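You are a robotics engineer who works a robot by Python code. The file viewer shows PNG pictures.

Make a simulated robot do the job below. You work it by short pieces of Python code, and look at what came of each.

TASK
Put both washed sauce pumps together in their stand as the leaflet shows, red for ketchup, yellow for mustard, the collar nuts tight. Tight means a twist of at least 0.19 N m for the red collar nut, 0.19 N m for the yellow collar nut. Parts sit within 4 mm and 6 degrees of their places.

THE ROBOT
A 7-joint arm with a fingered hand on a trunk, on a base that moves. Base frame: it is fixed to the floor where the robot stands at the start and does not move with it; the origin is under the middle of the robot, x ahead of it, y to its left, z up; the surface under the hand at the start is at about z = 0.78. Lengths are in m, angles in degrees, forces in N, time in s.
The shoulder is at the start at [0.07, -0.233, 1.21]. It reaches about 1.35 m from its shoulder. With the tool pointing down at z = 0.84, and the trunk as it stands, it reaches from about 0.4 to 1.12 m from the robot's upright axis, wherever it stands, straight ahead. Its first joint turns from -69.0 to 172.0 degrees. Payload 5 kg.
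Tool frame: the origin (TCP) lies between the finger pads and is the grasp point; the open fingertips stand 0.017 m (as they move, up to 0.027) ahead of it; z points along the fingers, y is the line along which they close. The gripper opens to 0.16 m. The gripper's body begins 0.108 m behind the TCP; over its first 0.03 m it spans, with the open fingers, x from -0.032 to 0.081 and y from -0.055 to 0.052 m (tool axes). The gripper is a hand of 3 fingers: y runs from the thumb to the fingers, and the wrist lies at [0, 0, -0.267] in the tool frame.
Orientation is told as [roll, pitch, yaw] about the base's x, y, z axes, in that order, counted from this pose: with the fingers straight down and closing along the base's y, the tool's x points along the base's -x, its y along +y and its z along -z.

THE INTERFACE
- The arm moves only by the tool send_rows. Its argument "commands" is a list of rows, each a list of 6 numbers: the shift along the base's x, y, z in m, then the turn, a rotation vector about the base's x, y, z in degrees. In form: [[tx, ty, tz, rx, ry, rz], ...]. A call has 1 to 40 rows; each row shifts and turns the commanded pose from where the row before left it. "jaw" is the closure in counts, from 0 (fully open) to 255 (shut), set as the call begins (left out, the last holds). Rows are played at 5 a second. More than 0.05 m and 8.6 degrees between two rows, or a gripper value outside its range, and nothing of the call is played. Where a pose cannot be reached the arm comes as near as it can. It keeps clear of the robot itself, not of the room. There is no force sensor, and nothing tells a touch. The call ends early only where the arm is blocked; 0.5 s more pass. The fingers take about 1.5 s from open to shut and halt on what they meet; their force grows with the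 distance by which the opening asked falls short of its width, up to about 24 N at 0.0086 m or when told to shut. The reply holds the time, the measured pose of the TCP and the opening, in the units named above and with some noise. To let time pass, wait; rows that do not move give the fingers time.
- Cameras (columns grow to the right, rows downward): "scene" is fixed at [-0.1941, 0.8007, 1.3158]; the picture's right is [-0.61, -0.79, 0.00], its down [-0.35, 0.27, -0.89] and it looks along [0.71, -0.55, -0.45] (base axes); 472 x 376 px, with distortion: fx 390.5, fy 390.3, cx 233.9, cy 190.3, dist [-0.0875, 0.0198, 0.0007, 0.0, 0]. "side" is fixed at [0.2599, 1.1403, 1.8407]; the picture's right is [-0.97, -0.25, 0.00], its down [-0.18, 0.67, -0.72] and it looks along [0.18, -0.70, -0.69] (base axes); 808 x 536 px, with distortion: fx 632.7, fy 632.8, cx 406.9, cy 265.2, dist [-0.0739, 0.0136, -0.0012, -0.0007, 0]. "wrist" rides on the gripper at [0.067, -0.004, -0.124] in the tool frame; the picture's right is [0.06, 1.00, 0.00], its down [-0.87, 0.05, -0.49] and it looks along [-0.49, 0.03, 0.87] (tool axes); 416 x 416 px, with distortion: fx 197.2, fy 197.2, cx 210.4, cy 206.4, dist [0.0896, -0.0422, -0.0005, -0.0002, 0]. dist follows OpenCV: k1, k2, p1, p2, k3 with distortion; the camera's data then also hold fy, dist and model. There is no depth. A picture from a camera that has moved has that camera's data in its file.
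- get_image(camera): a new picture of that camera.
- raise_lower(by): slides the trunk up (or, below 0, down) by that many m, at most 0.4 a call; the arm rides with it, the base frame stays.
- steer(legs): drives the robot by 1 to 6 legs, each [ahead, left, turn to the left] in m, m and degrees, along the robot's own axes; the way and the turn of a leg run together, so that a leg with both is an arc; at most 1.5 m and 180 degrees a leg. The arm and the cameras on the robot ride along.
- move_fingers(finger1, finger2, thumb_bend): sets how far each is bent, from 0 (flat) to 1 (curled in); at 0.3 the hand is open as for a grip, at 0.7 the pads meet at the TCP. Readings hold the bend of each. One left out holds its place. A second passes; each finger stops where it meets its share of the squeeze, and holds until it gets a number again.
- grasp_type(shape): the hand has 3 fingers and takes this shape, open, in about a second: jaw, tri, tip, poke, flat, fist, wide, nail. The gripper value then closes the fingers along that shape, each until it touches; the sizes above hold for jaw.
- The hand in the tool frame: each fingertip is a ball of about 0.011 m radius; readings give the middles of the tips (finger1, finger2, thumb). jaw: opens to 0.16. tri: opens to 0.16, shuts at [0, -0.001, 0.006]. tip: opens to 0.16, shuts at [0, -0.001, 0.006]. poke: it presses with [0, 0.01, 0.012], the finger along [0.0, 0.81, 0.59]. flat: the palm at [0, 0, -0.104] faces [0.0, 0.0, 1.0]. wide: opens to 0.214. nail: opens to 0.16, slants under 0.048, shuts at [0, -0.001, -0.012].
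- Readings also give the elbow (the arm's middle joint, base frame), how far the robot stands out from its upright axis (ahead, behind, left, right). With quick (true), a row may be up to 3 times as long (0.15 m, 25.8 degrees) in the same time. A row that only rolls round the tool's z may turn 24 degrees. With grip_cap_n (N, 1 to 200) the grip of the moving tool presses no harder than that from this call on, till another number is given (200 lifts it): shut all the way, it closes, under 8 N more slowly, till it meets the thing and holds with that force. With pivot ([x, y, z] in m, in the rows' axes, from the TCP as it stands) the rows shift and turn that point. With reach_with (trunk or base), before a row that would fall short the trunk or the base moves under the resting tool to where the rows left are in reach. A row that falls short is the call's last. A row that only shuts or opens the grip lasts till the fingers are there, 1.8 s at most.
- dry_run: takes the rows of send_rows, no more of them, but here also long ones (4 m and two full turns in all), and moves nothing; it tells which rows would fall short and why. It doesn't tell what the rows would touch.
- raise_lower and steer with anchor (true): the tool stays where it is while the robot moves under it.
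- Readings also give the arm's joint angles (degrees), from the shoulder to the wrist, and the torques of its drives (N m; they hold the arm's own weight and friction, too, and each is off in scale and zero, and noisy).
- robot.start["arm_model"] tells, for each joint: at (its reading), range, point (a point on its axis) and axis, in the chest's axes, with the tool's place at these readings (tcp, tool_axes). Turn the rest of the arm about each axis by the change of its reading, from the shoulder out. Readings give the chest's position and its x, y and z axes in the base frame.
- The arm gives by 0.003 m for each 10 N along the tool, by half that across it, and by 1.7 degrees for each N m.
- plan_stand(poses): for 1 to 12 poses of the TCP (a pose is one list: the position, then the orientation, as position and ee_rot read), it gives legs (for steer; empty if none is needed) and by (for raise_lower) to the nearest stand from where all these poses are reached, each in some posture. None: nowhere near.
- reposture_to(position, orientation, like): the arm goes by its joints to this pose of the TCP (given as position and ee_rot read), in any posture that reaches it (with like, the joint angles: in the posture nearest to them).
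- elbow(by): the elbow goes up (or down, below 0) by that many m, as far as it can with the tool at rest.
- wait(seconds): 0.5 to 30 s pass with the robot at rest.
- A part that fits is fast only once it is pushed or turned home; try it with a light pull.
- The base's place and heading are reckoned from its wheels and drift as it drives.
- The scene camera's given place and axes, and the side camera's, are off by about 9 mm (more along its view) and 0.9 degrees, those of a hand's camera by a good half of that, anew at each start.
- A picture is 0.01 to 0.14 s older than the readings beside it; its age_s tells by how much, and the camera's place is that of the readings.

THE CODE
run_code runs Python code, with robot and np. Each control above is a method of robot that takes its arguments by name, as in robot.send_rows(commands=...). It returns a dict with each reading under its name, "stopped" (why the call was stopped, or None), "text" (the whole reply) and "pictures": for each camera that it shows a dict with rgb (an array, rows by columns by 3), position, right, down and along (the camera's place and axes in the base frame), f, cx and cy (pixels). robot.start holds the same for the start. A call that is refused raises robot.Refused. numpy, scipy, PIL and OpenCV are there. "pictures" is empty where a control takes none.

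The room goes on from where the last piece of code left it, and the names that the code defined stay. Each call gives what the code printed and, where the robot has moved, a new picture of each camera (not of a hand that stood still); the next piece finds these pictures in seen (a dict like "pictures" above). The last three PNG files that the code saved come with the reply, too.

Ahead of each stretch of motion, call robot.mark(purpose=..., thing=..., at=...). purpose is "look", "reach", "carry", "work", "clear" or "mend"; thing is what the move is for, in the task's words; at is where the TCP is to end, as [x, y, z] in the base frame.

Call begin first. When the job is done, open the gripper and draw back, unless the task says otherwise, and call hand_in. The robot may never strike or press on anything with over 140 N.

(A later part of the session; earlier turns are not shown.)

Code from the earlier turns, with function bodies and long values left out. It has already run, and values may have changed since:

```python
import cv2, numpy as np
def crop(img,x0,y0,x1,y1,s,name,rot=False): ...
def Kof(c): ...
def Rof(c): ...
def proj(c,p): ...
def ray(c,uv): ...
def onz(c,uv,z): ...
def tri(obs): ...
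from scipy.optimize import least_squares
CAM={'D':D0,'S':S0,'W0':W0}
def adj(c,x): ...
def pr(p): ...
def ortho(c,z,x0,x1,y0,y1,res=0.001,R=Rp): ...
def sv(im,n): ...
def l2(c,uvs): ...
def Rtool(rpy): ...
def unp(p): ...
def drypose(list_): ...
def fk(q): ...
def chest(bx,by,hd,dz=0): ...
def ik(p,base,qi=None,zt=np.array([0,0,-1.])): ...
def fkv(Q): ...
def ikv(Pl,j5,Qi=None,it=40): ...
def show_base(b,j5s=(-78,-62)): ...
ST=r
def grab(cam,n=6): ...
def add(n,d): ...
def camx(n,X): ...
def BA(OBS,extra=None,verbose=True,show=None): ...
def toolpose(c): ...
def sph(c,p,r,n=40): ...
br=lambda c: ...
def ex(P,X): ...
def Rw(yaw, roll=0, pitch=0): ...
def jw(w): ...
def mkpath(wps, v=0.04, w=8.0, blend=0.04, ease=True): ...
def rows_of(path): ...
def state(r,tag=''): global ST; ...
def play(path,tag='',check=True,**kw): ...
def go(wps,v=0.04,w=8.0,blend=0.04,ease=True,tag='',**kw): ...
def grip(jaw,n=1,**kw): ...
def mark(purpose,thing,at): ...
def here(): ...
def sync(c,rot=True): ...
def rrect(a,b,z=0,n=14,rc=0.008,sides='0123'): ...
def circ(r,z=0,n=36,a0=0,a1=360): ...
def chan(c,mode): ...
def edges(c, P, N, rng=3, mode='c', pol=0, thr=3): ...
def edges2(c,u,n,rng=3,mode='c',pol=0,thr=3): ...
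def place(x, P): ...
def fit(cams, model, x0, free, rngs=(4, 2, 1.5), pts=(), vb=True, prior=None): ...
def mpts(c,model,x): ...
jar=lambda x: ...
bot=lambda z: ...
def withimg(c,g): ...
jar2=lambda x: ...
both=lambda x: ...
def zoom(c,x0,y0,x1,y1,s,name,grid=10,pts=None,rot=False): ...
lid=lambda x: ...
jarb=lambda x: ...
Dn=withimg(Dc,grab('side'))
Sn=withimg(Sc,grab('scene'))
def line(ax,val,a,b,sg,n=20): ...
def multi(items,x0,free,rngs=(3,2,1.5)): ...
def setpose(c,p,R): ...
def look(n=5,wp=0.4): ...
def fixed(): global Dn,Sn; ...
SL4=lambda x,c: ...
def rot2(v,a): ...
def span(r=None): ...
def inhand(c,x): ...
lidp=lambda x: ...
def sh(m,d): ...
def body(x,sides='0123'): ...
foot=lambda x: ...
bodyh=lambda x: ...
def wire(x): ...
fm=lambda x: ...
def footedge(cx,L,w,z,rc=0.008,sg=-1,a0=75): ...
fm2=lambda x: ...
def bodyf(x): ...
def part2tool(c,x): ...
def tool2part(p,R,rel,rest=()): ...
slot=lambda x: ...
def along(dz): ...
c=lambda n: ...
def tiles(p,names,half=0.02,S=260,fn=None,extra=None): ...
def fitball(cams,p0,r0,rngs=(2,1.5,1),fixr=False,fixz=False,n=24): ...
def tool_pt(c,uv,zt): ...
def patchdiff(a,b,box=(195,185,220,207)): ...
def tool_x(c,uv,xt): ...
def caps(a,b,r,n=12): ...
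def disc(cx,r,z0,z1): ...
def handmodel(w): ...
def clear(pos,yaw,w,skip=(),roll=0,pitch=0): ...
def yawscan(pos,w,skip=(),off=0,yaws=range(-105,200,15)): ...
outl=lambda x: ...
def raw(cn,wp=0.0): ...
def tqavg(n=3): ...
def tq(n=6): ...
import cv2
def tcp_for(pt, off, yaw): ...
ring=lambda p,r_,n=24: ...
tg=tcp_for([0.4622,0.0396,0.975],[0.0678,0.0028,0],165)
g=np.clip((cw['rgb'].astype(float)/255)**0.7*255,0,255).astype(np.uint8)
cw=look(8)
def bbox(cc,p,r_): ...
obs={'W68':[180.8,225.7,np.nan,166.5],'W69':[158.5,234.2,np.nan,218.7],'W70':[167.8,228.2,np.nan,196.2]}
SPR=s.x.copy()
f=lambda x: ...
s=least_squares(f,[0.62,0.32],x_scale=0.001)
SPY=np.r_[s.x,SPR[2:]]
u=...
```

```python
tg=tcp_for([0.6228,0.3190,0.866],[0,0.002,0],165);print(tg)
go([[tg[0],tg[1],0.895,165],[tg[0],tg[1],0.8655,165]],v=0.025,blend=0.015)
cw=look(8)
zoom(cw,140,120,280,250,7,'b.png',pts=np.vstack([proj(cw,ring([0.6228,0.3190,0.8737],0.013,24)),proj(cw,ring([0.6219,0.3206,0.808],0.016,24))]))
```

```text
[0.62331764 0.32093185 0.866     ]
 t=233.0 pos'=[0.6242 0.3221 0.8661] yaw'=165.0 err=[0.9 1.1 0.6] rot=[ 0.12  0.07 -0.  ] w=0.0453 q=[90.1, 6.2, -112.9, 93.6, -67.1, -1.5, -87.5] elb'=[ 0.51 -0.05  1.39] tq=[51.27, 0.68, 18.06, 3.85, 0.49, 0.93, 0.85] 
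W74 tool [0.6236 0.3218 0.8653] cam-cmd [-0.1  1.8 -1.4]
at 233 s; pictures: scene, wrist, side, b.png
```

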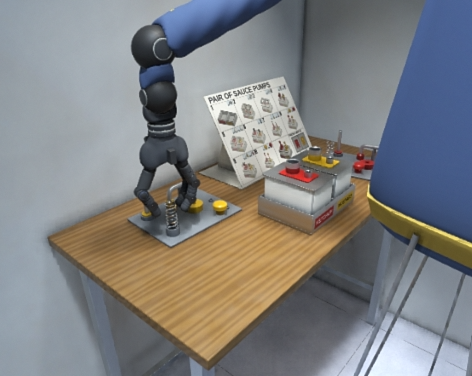

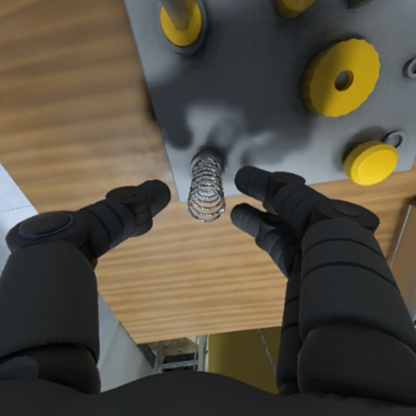

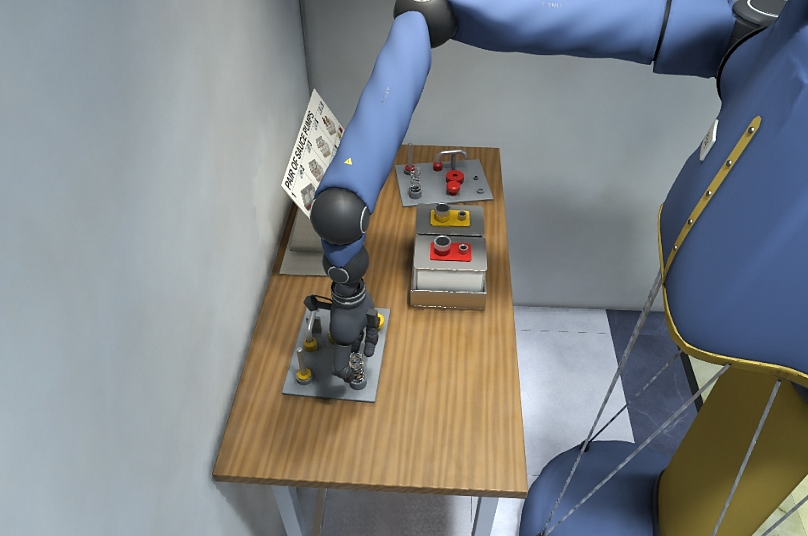

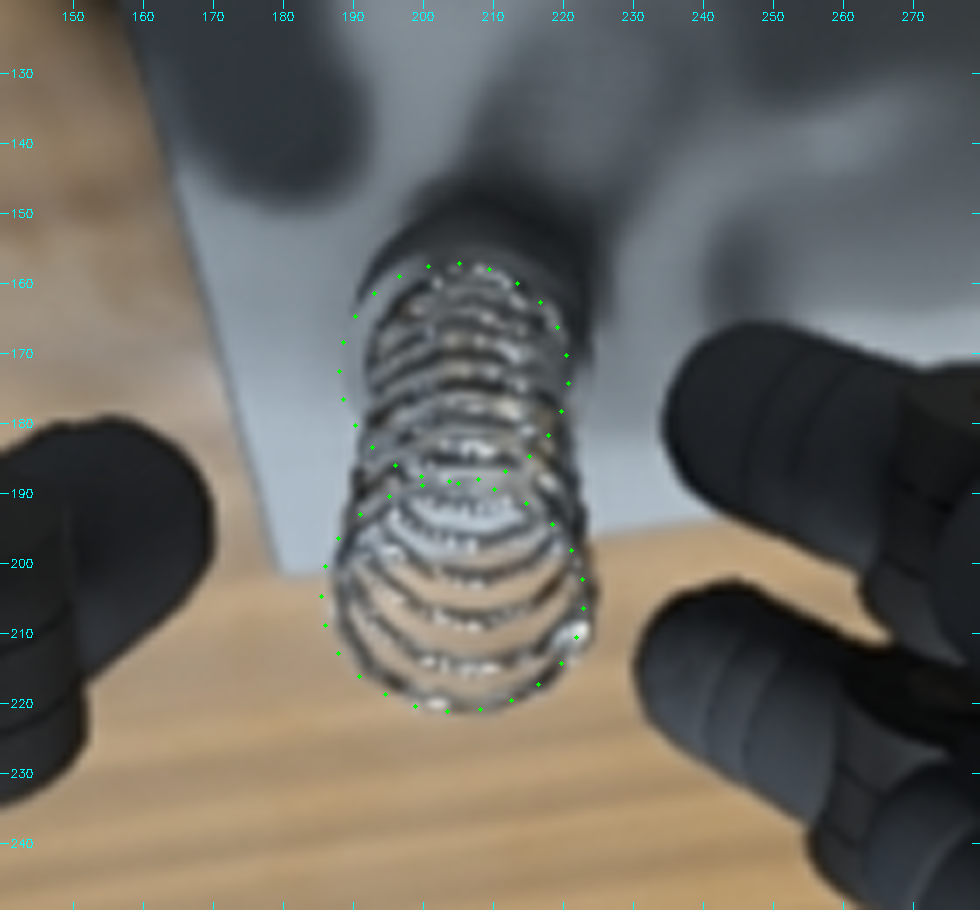

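```python
grip(255,n=2,grip_cap_n=8);print(span())
s0=span();assert s0>0.03
mark('carry','spring of the yellow pump',[0.465,-0.076,0.96])
go([[tg[0],tg[1],0.90,165]],v=0.02);print(ST['fingertips'],span())
cw=look(8);fixed()
zoom(cw,140,120,280,250,7,'b.png')
for cc,nm in ((Sn,'s'),(Dn,'d')):
    pts=np.vstack([proj(cc,ring([0.6228,0.3185,z],0.013,12)) for z in (0.9082,0.8255)]);u=pts.mean(0)
    zoom(cc,int(u[0])-30,int(u[1])-35,int(u[0])+30,int(u[1])+35,12,nm+'.png',pts=pts)
```

```text
grip t=235.1 pos'=[0.6242 0.3222 0.8665] yaw'=165.0 err=[0.9 1.2 1. ] rot=[ 0.22  0.04 -0.  ] w=0.0157 q=[90.1, 6.2, -112.8, 93.6, -67.1, -1.5, -87.4] elb'=[ 0.5  -0.05  1.4 ] tq=[50.64, 1.58, 18.54, 3.04, 0.45, 0.91, 0.81] 
   tips [[0.0152, 0.0199, 0.0057], [-0.0153, 0.0201, 0.0064], [0.0008, -0.0192, 0.005]] [0.65, 0.65, 0.67]
0.0392
 t=236.3 pos'=[0.6224 0.3211 0.8988] yaw'=165.0 err=[-0.9  0.2 -1.2] rot=[ 0.22  0.04 -0.  ] w=0.0167 q=[92.8, 6.7, -111.8, 95.7, -68.2, 0.4, -85.9] elb'=[ 0.5  -0.06  1.42] tq=[51.6, 1.66, 18.74, 2.57, 0.36, 1.01, 0.77] 
[[0.0152, 0.0199, 0.0057], [-0.0153, 0.0201, 0.0064], [0.0008, -0.0192, 0.005]] 0.0392
W75 tool [0.6227 0.3211 0.8992] cam-cmd [-1.   0.4 -1.6]
at 236 s; pictures: scene, wrist, side, b.png, s.png, d.png
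```

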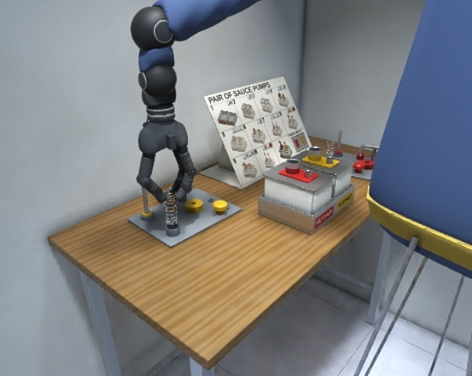

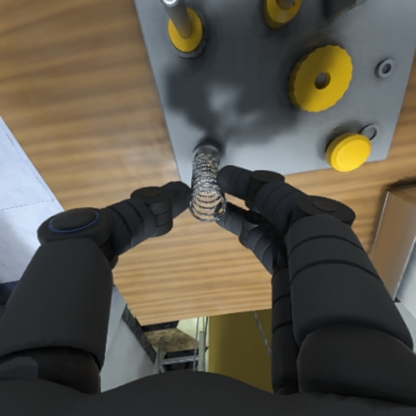

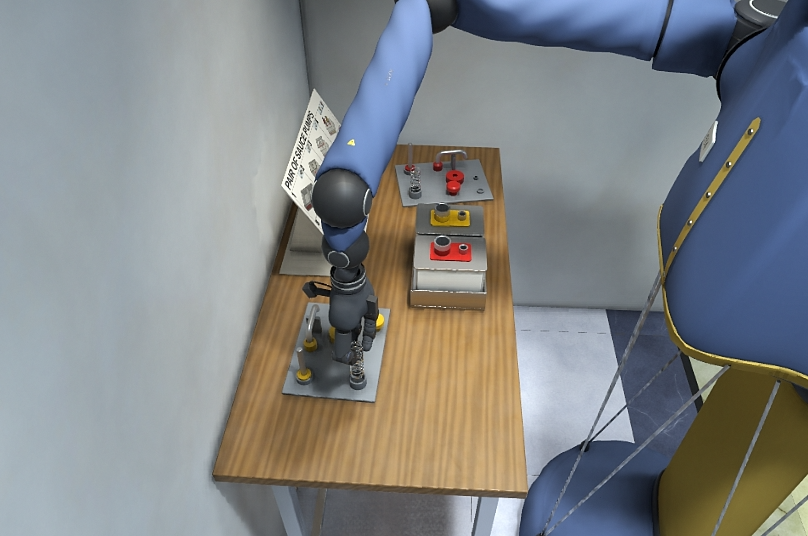

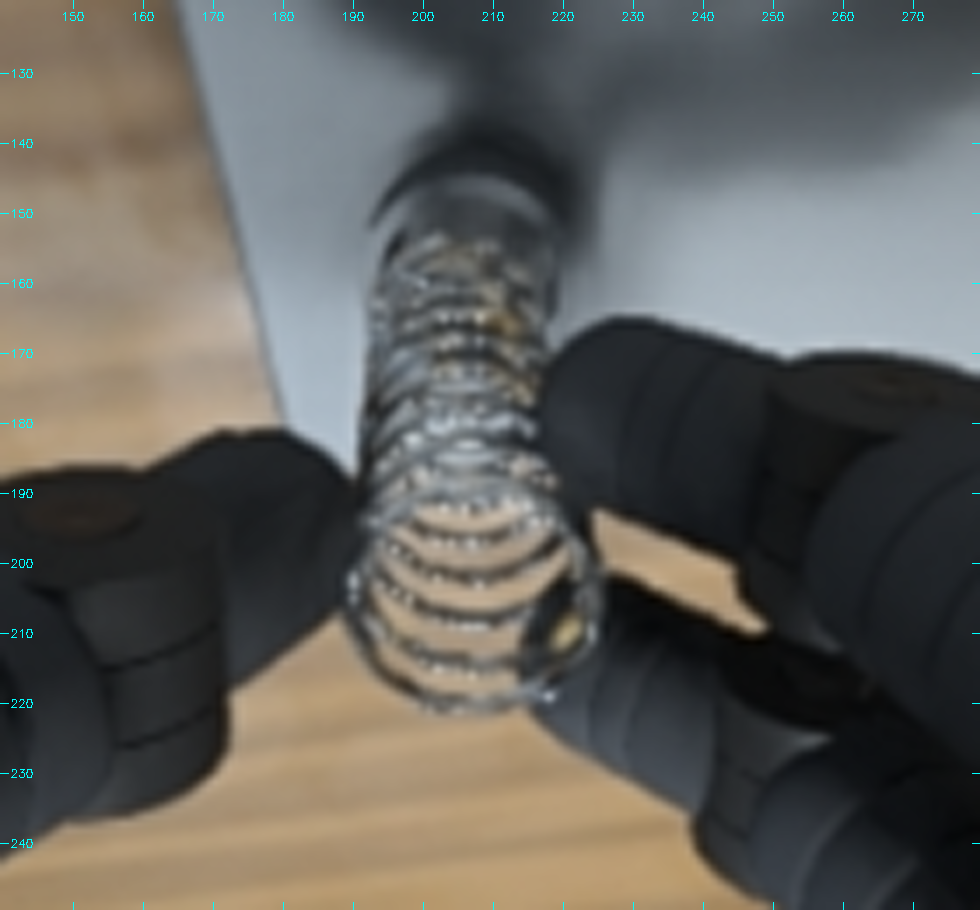

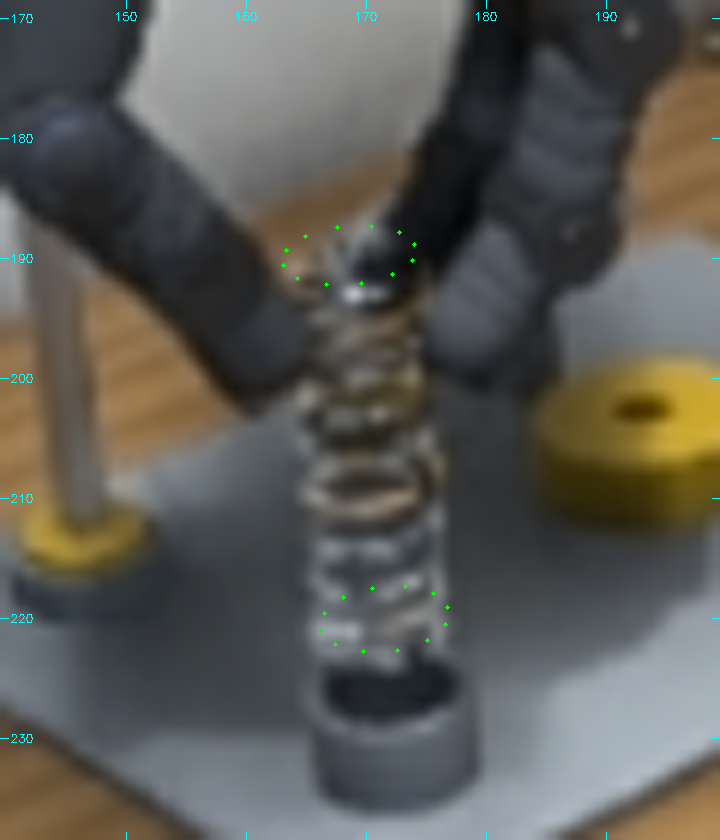

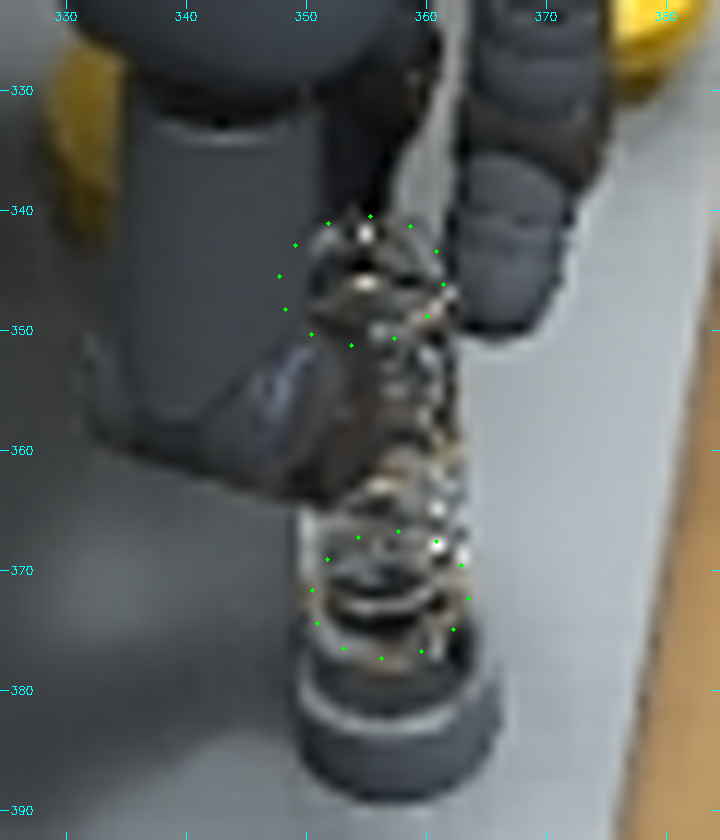

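```python
def tring(cc,ct,r_,n=36):
    p,R=cc['tool'];t=np.linspace(0,2*np.pi,n,endpoint=False)
    return proj(cc,p+(np.c_[ct[0]+r_*np.cos(t),ct[1]+r_*np.sin(t),ct[2]+0*t])@R.T)
def tbbox(cc,ct,r_):
    u=tring(cc,ct,r_,72);return np.r_[u[:,0].min(),u[:,0].max(),u[:,1].min(),u[:,1].max()]
sb=least_squares(lambda x:np.nan_to_num(tbbox(cw,[x[0],x[1],0.0755],0.013)-np.array([192.8,218.2,152.8,np.nan])),[0,0.003],x_scale=0.001);print(sb.x,sb.fun)
st=least_squares(lambda x:np.nan_to_num(tbbox(cw,[x[0],x[1],-0.008],0.013)-np.array([188.3,225.8,np.nan,222])),[0,0.003],x_scale=0.001);print(st.x,st.fun)
SB=np.r_[sb.x,0.0755]
tg=tcp_for([0.4652,-0.0761,0.934+0.007],SB,165);print(tg)
go([[0.615,0.31,0.95,165],[0.53,0.13,1.04,165],[tg[0],tg[1]+0.02,1.035,165],[tg[0],tg[1],tg[2],165]],v=0.045,blend=0.05);print(ST['fingertips'],span())
cw=look(8)
zoom(cw,170,120,240,190,13,'b.png',pts=np.vstack([tring(cw,SB,0.013,18),proj(cw,ring([0.4652,-0.0761,0.934],0.018,36))]))
```

```text
[0.00105061 0.00231969] [ 0.3601168  -0.36137792 -0.02296333  0.        ]
[-0.00093497  0.00492972] [ 0.07399161 -0.07435275  0.         -0.00891908]
[ 0.46478557 -0.07358744  1.0165    ]
 t=239.2 pos'=[ 0.4639 -0.0715  1.0146] yaw'=165.0 err=[-0.9  2.  -1.9] rot=[ 0.24  0.14 -0.  ] w=0.0167 q=[109.2, 51.5, -119.9, 126.8, -71.3, 0.8, -102.2] elb'=[ 0.24 -0.4   1.52] tq=[38.43, -7.65, 16.83, 2.88, 0.44, 0.85, 0.83] 
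[[0.0152, 0.0199, 0.0057], [-0.0153, 0.0201, 0.0064], [0.0008, -0.0192, 0.005]] 0.0392
W76 tool [ 0.4642 -0.0726  1.0158] cam-cmd [-1.1  1.3 -0.5]
at 239 s; pictures: scene, wrist, side, b.png
```

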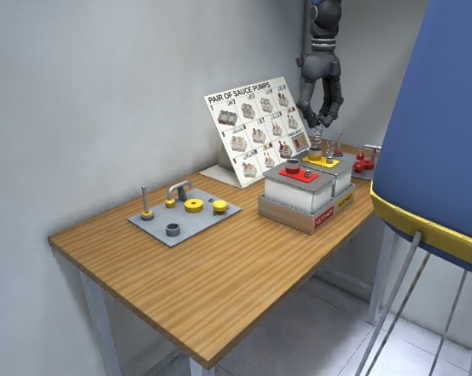

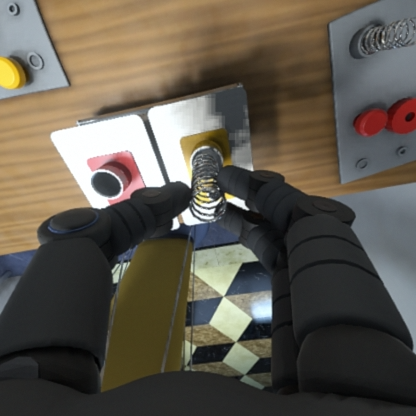

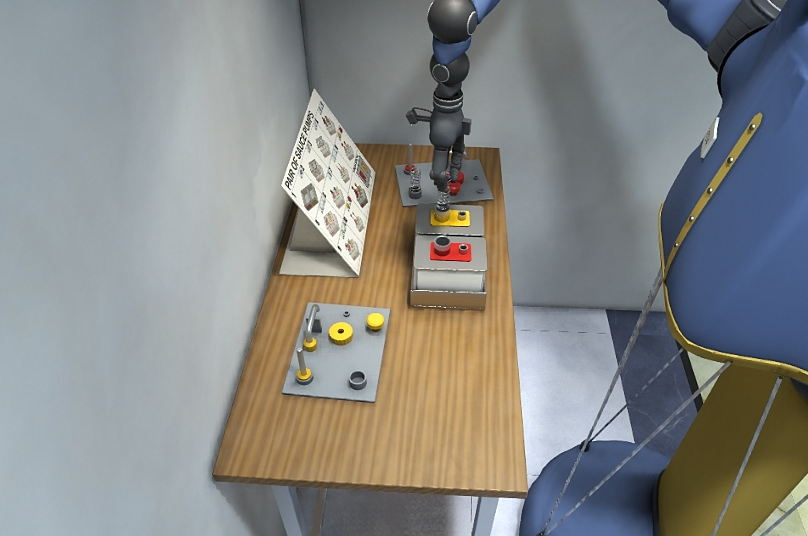

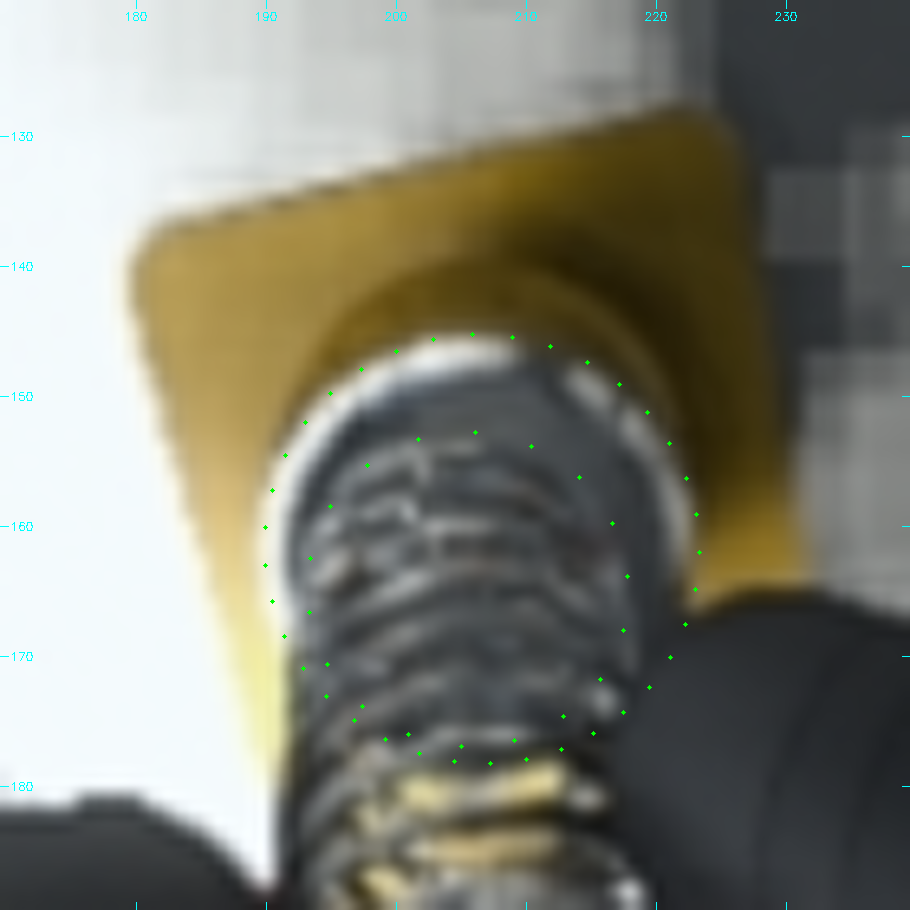

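```python
go([[0.4655,-0.0747,1.012,165],[0.4655,-0.0744,0.995,165]],v=0.012,blend=0.003);print(ST['fingertips'],span())
cw=look(4)
d=np.abs(cw['rgb'][195:225,190:222].astype(float)-CAM['W76']['rgb'][195:225,190:222]).mean()
zoom(cw,160,120,250,230,9,'b.png',pts=np.vstack([tring(cw,np.r_[st.x,-0.008],0.013,18),proj(cw,ring([0.4652,-0.0761,0.934],0.018,36))]))
```

```text
t=240.3 pos'=[ 0.4669 -0.074   0.9955] yaw'=165.0 err=[1.4 0.4 0.5] rot=[ 0.12  0.07 -0.  ] w=0.0174 q=[108.3, 51.0, -121.4, 125.9, -69.7, -0.6, -102.8] elb'=[ 0.25 -0.4   1.51] tq=[38.34, -6.77, 17.0, 3.45, 0.51, 0.91, 0.79] 
[[0.0152, 0.0199, 0.0057], [-0.0151, 0.0193, 0.0058], [0.0008, -0.0192, 0.005]] 0.0388
W77 tool [ 0.4659 -0.0743  0.9949] cam-cmd [ 0.  -0.2 -0.7]
at 240 s; pictures: scene, wrist, side, b.png
```

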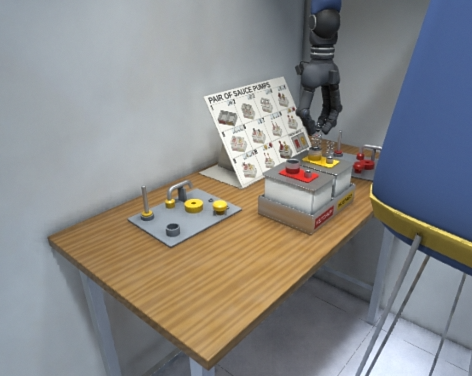

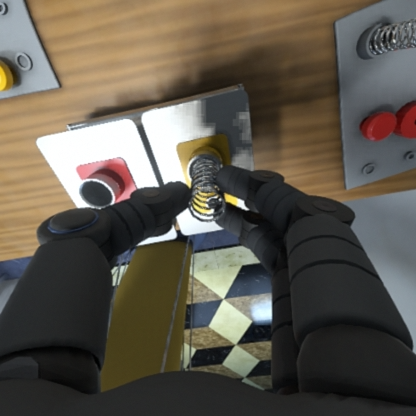

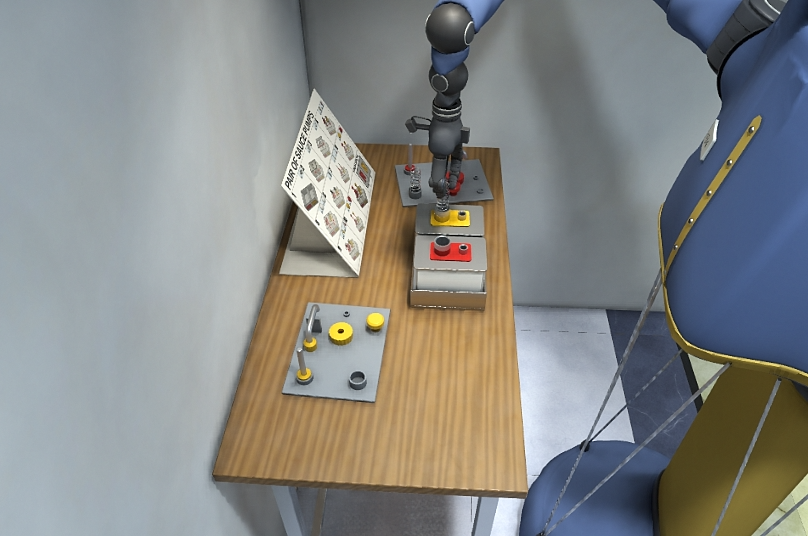

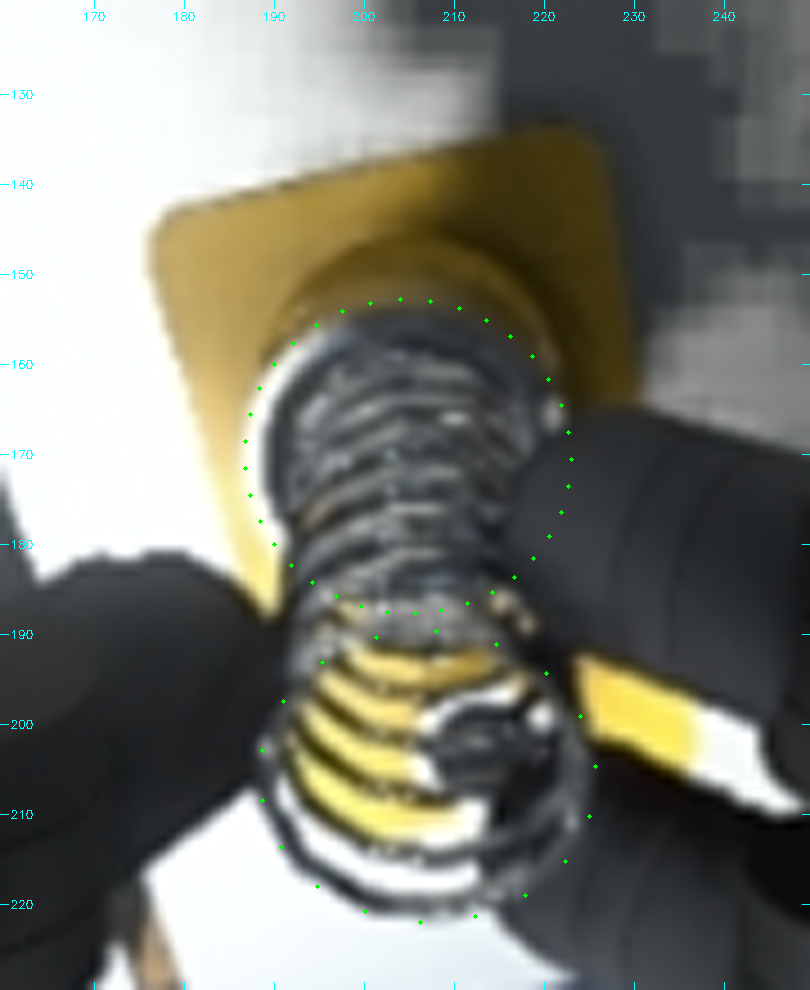

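```python
go([[0.4654,-0.0730,0.958,165]],v=0.02);print(ST['fingertips'],span())
mark('clear','spring of the yellow pump',[0.4654,-0.073,0.958])
grip(jw(0.046),n=2,grip_cap_n=10)
cw=look(6)
g=np.clip((cw['rgb'].astype(float)/255)**0.7*255,0,255).astype(np.uint8)
zoom(g,160,130,250,230,9,'b.png')
```

```text
t=241.4 pos'=[ 0.4645 -0.0745  0.9584] yaw'=165.0 err=[-0.9 -1.5  0.4] rot=[ 0.12  0.07 -0.  ] w=0.0174 q=[104.7, 50.5, -122.1, 124.7, -67.8, -3.9, -103.7] elb'=[ 0.25 -0.4   1.48] tq=[38.89, -5.07, 16.84, 4.35, 0.51, 0.88, 0.76] 
[[0.0152, 0.0199, 0.0057], [-0.0151, 0.0193, 0.0058], [0.0008, -0.0192, 0.005]] 0.0388
grip t=242.8 pos'=[ 0.4643 -0.0745  0.9586] yaw'=165.0 err=[-1.1 -1.5  0.6] rot=[ 0.22  0.04 -0.  ] w=0.0454 q=[104.8, 50.5, -122.1, 124.7, -67.8, -3.9, -103.7] elb'=[ 0.25 -0.4   1.48] tq=[38.63, -5.97, 16.68, 4.1, 0.49, 0.88, 0.74] 
   tips [[0.015, 0.0333, 0.0059], [-0.0143, 0.0327, 0.0067], [0.0008, -0.0347, 0.0048]] [0.59, 0.59, 0.59]
W78 tool [ 0.4647 -0.0737  0.9578] cam-cmd [-1.2 -0.9 -1.2]
at 243 s; pictures: scene, wrist, side, b.png
```

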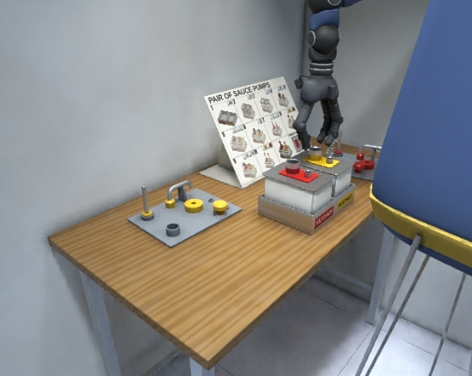

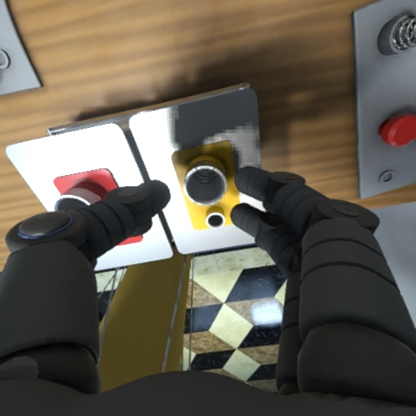

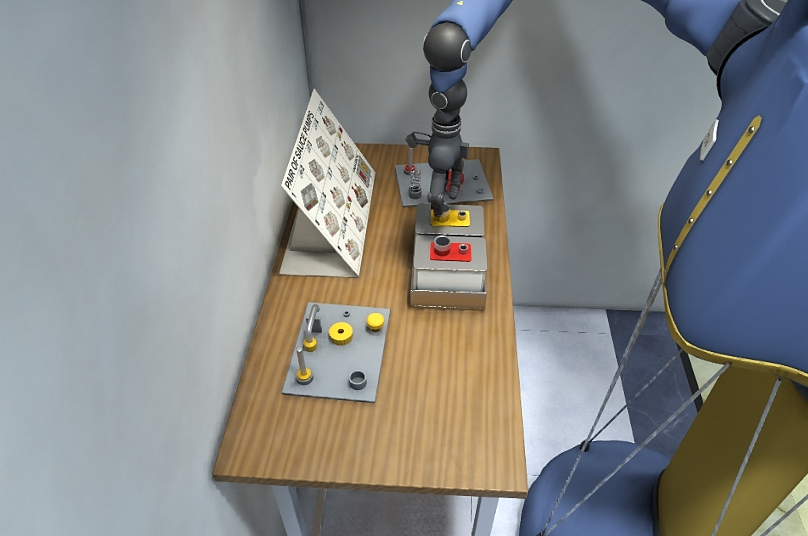

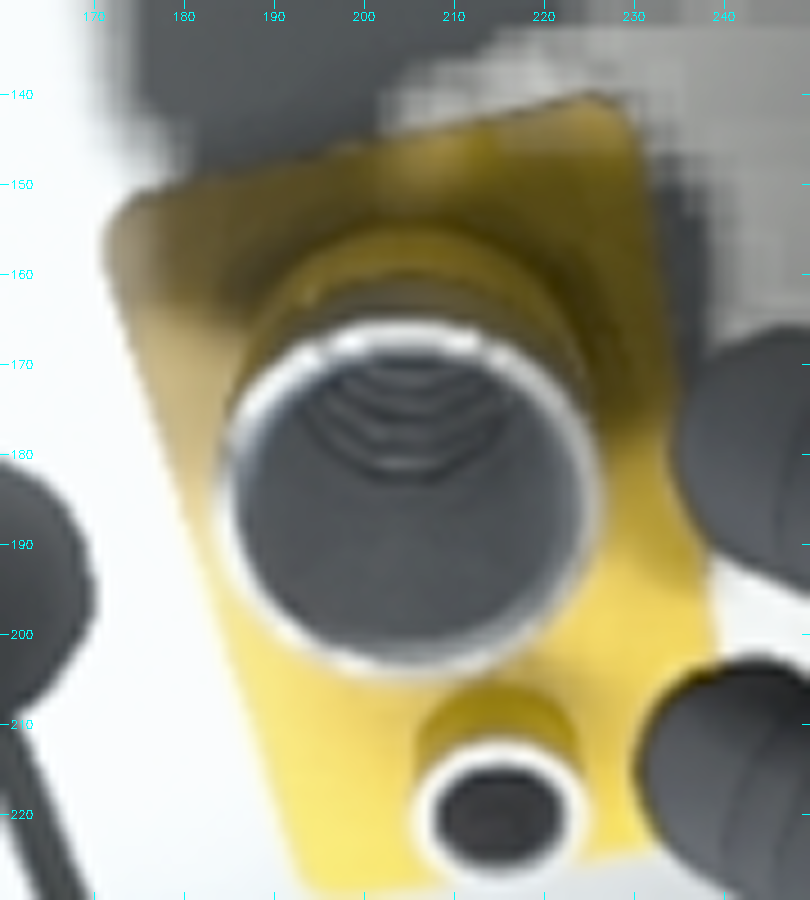

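```python
for z in (0.915,0.91,0.905,0.90,0.895): print(z,pr(onz(cw,(204.7,183.2),z)))
tg=tcp_for([0.5375,-0.3080,0.866],[0,0.003,0],165);print(tg,clear(tg,165,0.046,('rspring',)))
mark('reach','spring of the red pump',tg)
go([[0.470,-0.09,0.975,165],[0.53,-0.27,0.965,165],[tg[0],tg[1],0.915,165],[tg[0],tg[1],0.8655,165]],v=0.04,blend=0.04)
cw=look(8)
zoom(cw,140,120,280,250,7,'b.png',pts=np.vstack([proj(cw,ring([0.5369,-0.3078,0.8737],0.013,24)),tring(cw,[0,0.004,-0.008],0.013,12)]))
```

```text
0.915 [[ 0.459  -0.0746  0.915 ]]
0.91 [[ 0.4569 -0.074   0.91  ]]
0.905 [[ 0.4548 -0.0734  0.905 ]]
0.9 [[ 0.4527 -0.0729  0.9   ]]
0.895 [[ 0.4507 -0.0723  0.895 ]]
[ 0.53827646 -0.30510222  0.866     ] (0.043, 'rrod')
 t=245.4 pos'=[ 0.5378 -0.3054  0.8653] yaw'=165.0 err=[-0.5 -0.3 -0.2] rot=[ 0.12  0.07 -0.  ] w=0.0454 q=[98.1, 59.0, -124.9, 98.5, -61.8, 0.0, -136.3] elb'=[ 0.19 -0.44  1.44] tq=[39.26, -4.35, 17.98, 3.04, 0.59, 0.89, 0.79] 
W79 tool [ 0.5375 -0.3049  0.8651] cam-cmd [-2.1  1.1 -1.3]
at 245 s; pictures: scene, wrist, side, b.png
```

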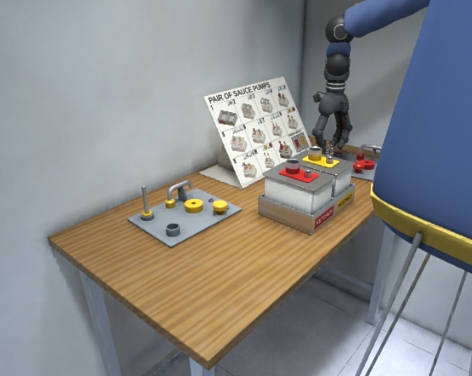

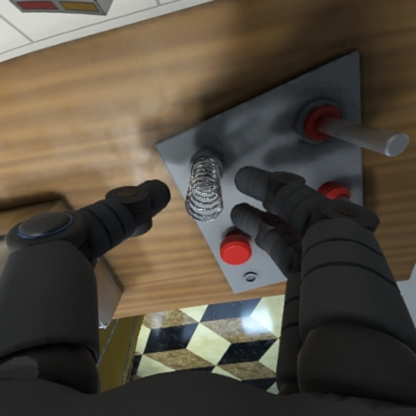

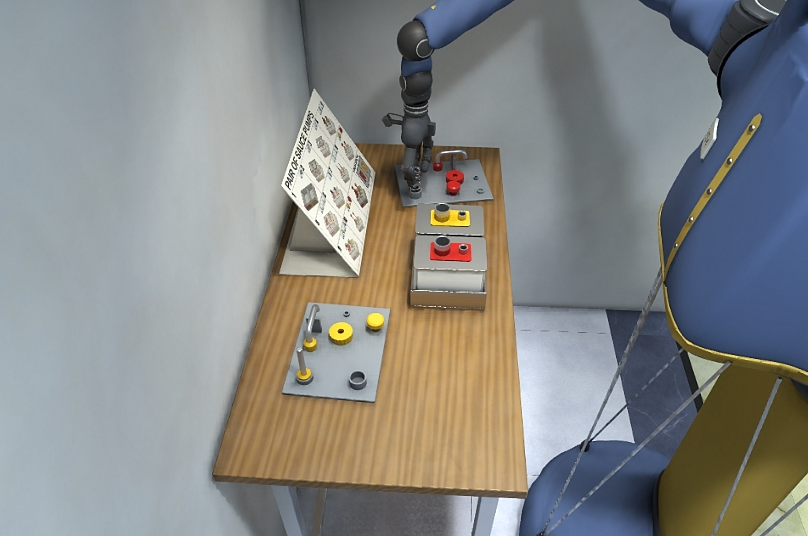

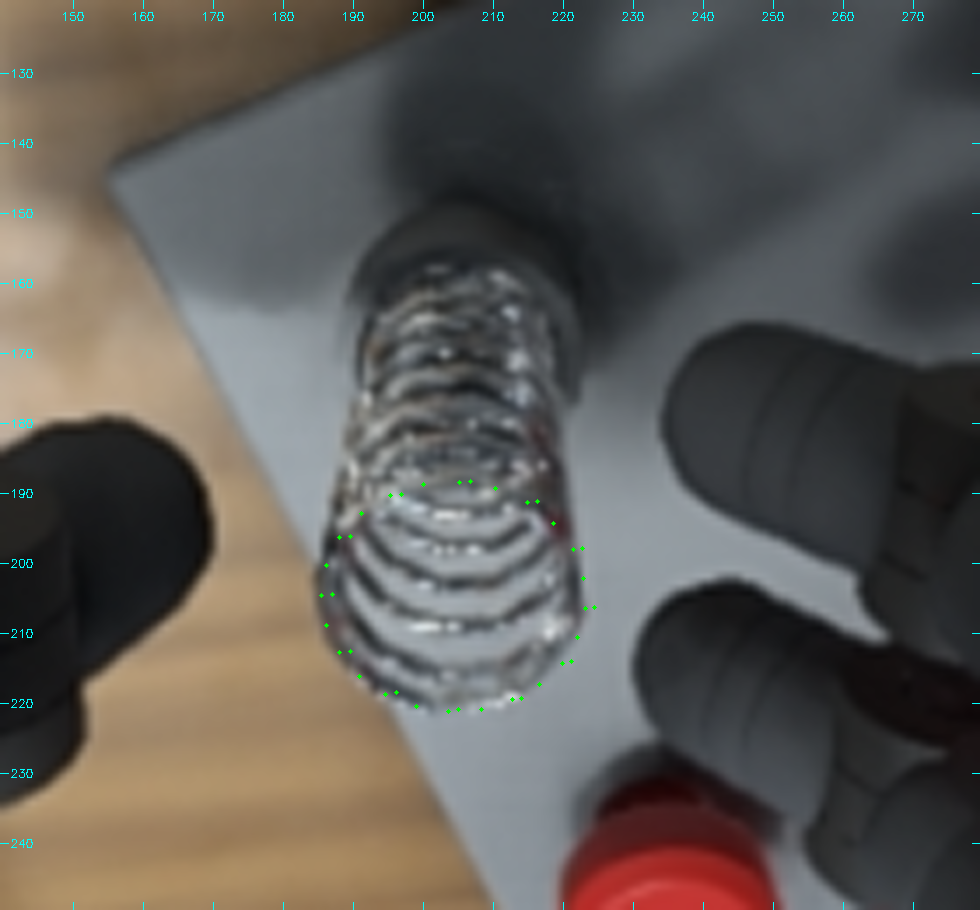

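```python
grip(255,n=2,grip_cap_n=8);print(span())
assert span()>0.033
tg2=tcp_for([0.4622,0.0394,0.9335+0.007],[0.001,0.0025,0.0755],165);print(tg2)
mark('carry','spring of the red pump',[tg2[0],tg2[1],0.958])
go([[tg[0],tg[1],0.905,165]],v=0.02);print(span());assert span()>0.033
cw=look(4)
go([[0.535,-0.295,0.96,165],[0.50,-0.17,1.04,165],[tg2[0],tg2[1]-0.02,1.035,165],[tg2[0],tg2[1],tg2[2],165]],v=0.045,blend=0.05);print(ST['fingertips'],span())
cw=look(8)
zoom(cw,170,120,240,230,9,'b.png',pts=np.vstack([tring(cw,[0.001,0.0025,0.0755],0.013,18),proj(cw,ring([0.4622,0.0394,0.9335],0.018,36))]))
```

```text
grip t=247.3 pos'=[ 0.5379 -0.3051  0.8653] yaw'=165.0 err=[-0.3  0.  -0.2] rot=[ 0.12  0.07 -0.  ] w=0.0175 q=[98.1, 59.0, -124.9, 98.5, -61.8, -0.1, -136.3] elb'=[ 0.19 -0.44  1.44] tq=[39.35, -4.1, 17.5, 2.96, 0.46, 0.96, 0.8] 
   tips [[0.0141, 0.0206, 0.0056], [-0.0151, 0.0185, 0.0057], [0.0006, -0.0189, 0.0039]] [0.65, 0.66, 0.66]
0.03845
[0.46188112 0.04207363 1.016     ]
 t=248.6 pos'=[ 0.5376 -0.3044  0.9036] yaw'=165.0 err=[-0.7  0.7 -1.4] rot=[ 0.19 -0.05  0.  ] w=0.0175 q=[101.0, 60.2, -123.6, 100.2, -65.3, 1.0, -135.9] elb'=[ 0.18 -0.45  1.45] tq=[38.35, -6.48, 17.87, 2.48, 0.43, 1.0, 0.82] 
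0.03795
W80 tool [ 0.5375 -0.3047  0.9041] cam-cmd [-1.9  0.6 -1.6]
 t=251.5 pos'=[0.4623 0.0408 1.0166] yaw'=165.0 err=[ 0.5 -1.3  0.6] rot=[ 0.12  0.07 -0.1 ] w=0.0166 q=[106.9, 39.5, -116.6, 129.5, -69.9, 0.2, -87.5] elb'=[ 0.34 -0.33  1.53] tq=[40.98, -4.12, 16.5, 3.19, 0.51, 0.82, 0.81] 
[[0.0141, 0.0206, 0.0056], [-0.0151, 0.0185, 0.0057], [-0.0003, -0.0184, 0.0045]] 0.03795
W81 tool [0.462  0.042  1.0161] cam-cmd [ 0.   1.1 -0.3]
at 251 s; pictures: scene, wrist, side, b.png
```

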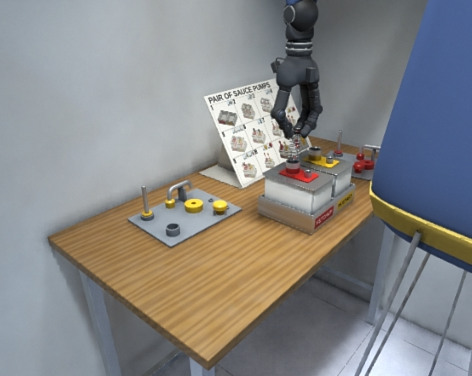

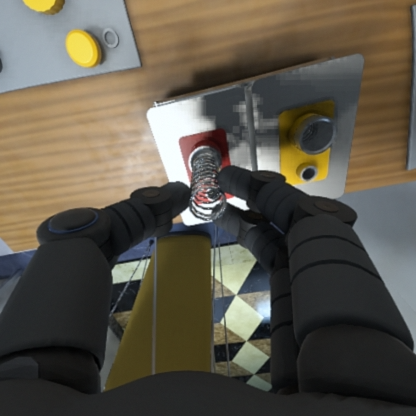

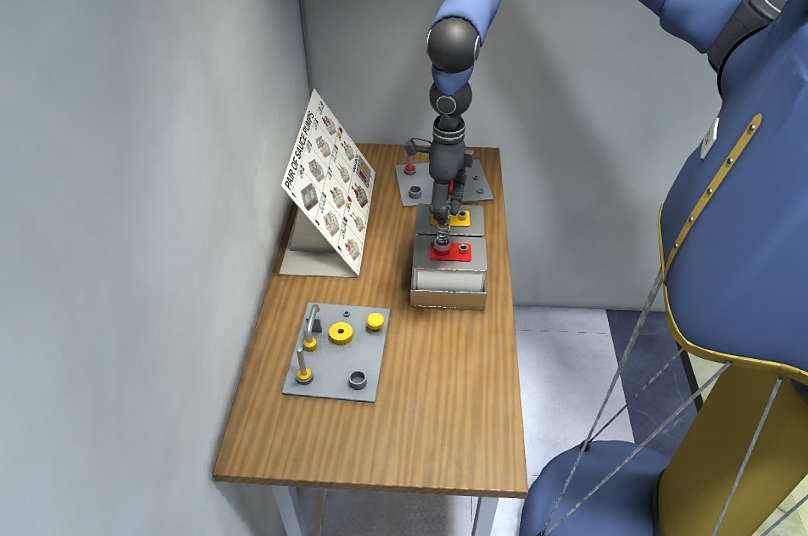

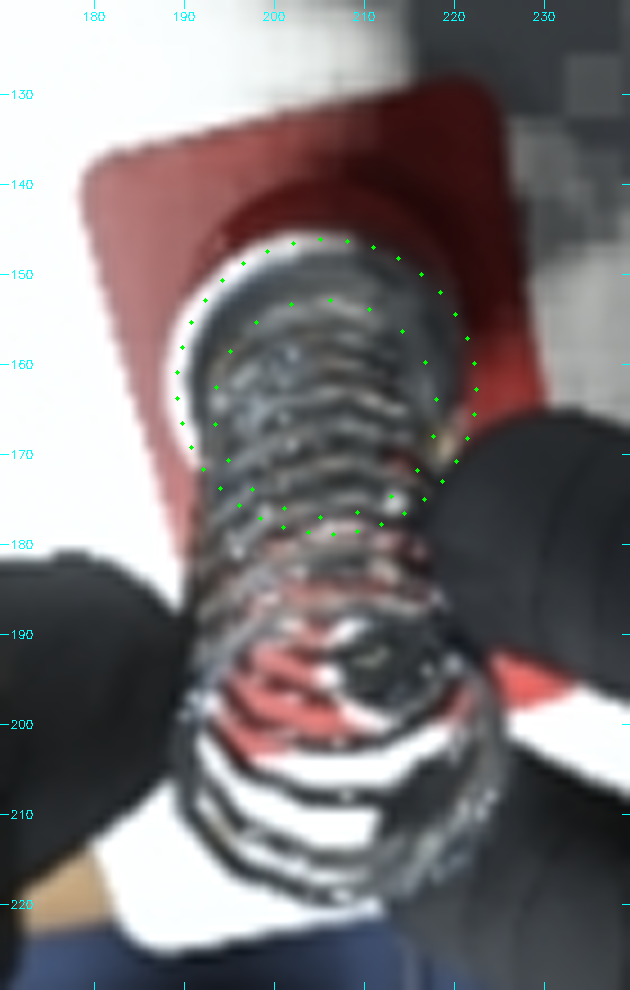

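```python
go([[0.4627,0.0430,1.012,165],[0.4627,0.0432,0.995,165]],v=0.012,blend=0.003);print(ST['fingertips'],span())
cw=look(4)
a=cv2.cvtColor(CAM['W81']['rgb'],cv2.COLOR_RGB2GRAY);b=cv2.cvtColor(cw['rgb'],cv2.COLOR_RGB2GRAY)
zoom(cw,160,120,250,230,9,'b.png',pts=np.vstack([tring(cw,np.r_[st.x,-0.008],0.013,18),proj(cw,ring([0.4622,0.0394,0.9335],0.018,36))]))
```

```text
t=252.5 pos'=[0.4649 0.0423 0.9966] yaw'=165.0 err=[ 2.2 -0.9  1.6] rot=[ 0.12  0.07 -0.  ] w=0.017 q=[104.9, 39.2, -117.1, 128.5, -69.2, -1.8, -88.3] elb'=[ 0.34 -0.34  1.51] tq=[42.01, -3.18, 16.84, 3.49, 0.48, 0.85, 0.81] 
[[0.0141, 0.0206, 0.0056], [-0.0151, 0.0185, 0.0057], [0.0, -0.0202, 0.0057]] 0.039749999999999994
W82 tool [0.4634 0.043  0.9954] cam-cmd [ 0.2  0.3 -0.4]
at 253 s; pictures: scene, wrist, side, b.png
```

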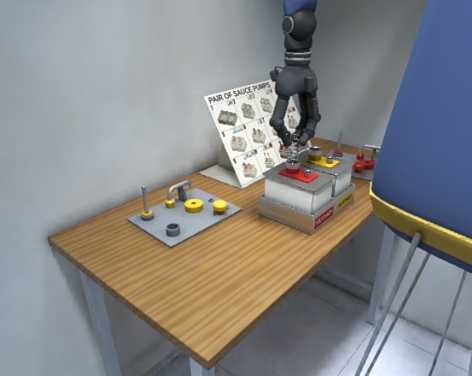

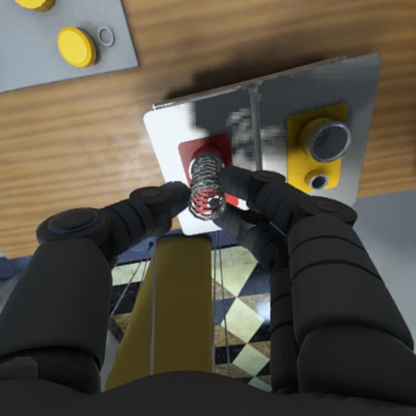

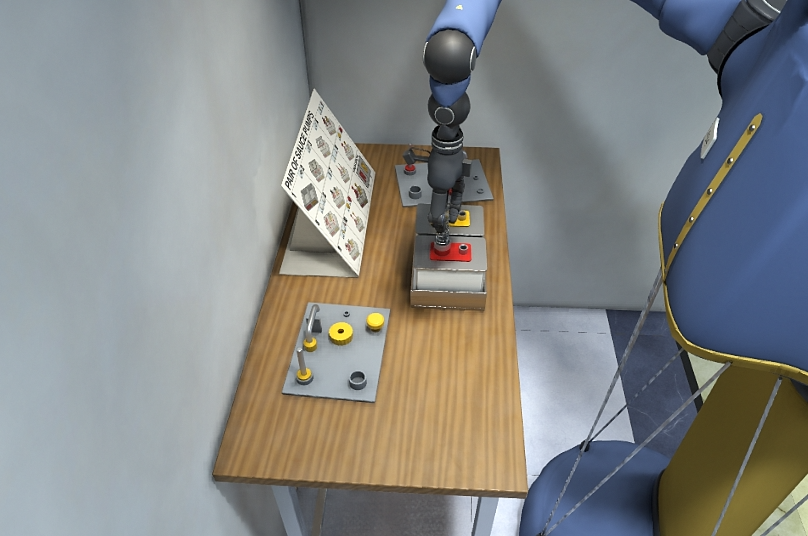

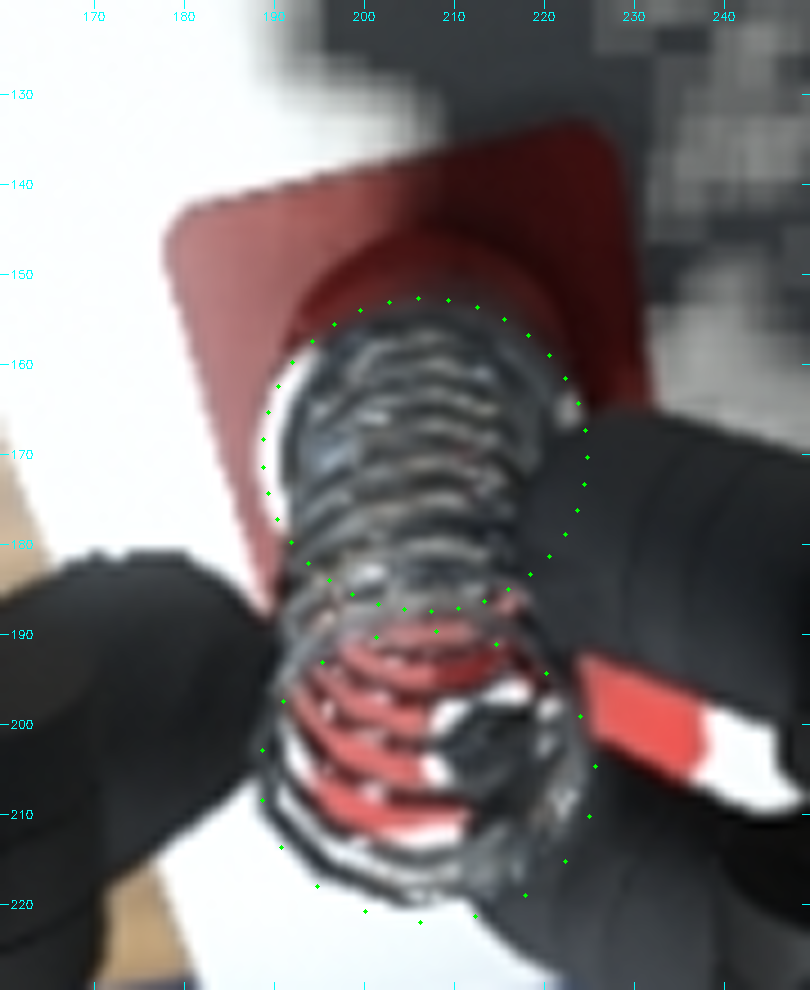

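```python
go([[0.4627,0.0432,0.958,165]],v=0.02);print(ST['fingertips'],span())
mark('clear','spring of the red pump',[0.4627,0.0432,0.958])
grip(jw(0.040),n=2,grip_cap_n=10)
cw=look(6)
g=np.clip((cw['rgb'].astype(float)/255)**0.7*255,0,255).astype(np.uint8)
zoom(g,160,130,250,230,9,'b.png')
zoom(c('W74'),140,0,240,70,10,'a.png')
zoom(c('W79'),280,80,416,180,8,'d.png')
```

```text
t=253.6 pos'=[0.4623 0.0442 0.9584] yaw'=165.0 err=[-0.4  1.   0.4] rot=[ 0.15  0.17 -0.  ] w=0.0171 q=[102.2, 38.5, -118.8, 127.3, -67.4, -5.0, -89.1] elb'=[ 0.35 -0.33  1.49] tq=[42.68, -1.66, 16.61, 4.73, 0.56, 0.82, 0.8] 
[[0.0141, 0.0206, 0.0056], [-0.0151, 0.0185, 0.0057], [0.0, -0.0202, 0.0057]] 0.039749999999999994
grip t=255.0 pos'=[0.4626 0.0441 0.9589] yaw'=165.0 err=[-0.1  0.9  0.9] rot=[ 0.22  0.04 -0.  ] w=0.0395 q=[102.2, 38.5, -118.8, 127.3, -67.4, -5.0, -89.1] elb'=[ 0.35 -0.33  1.49] tq=[41.7, -2.88, 16.2, 4.34, 0.45, 0.93, 0.75] 
   tips [[0.0152, 0.0297, 0.006], [-0.0152, 0.031, 0.0067], [0.0001, -0.0321, 0.005]] [0.6, 0.6, 0.61]
W83 tool [0.4625 0.0437 0.9585] cam-cmd [-0.4  0.8  0.8]
at 255 s; pictures: scene, wrist, side, b.png, a.png, d.png
```

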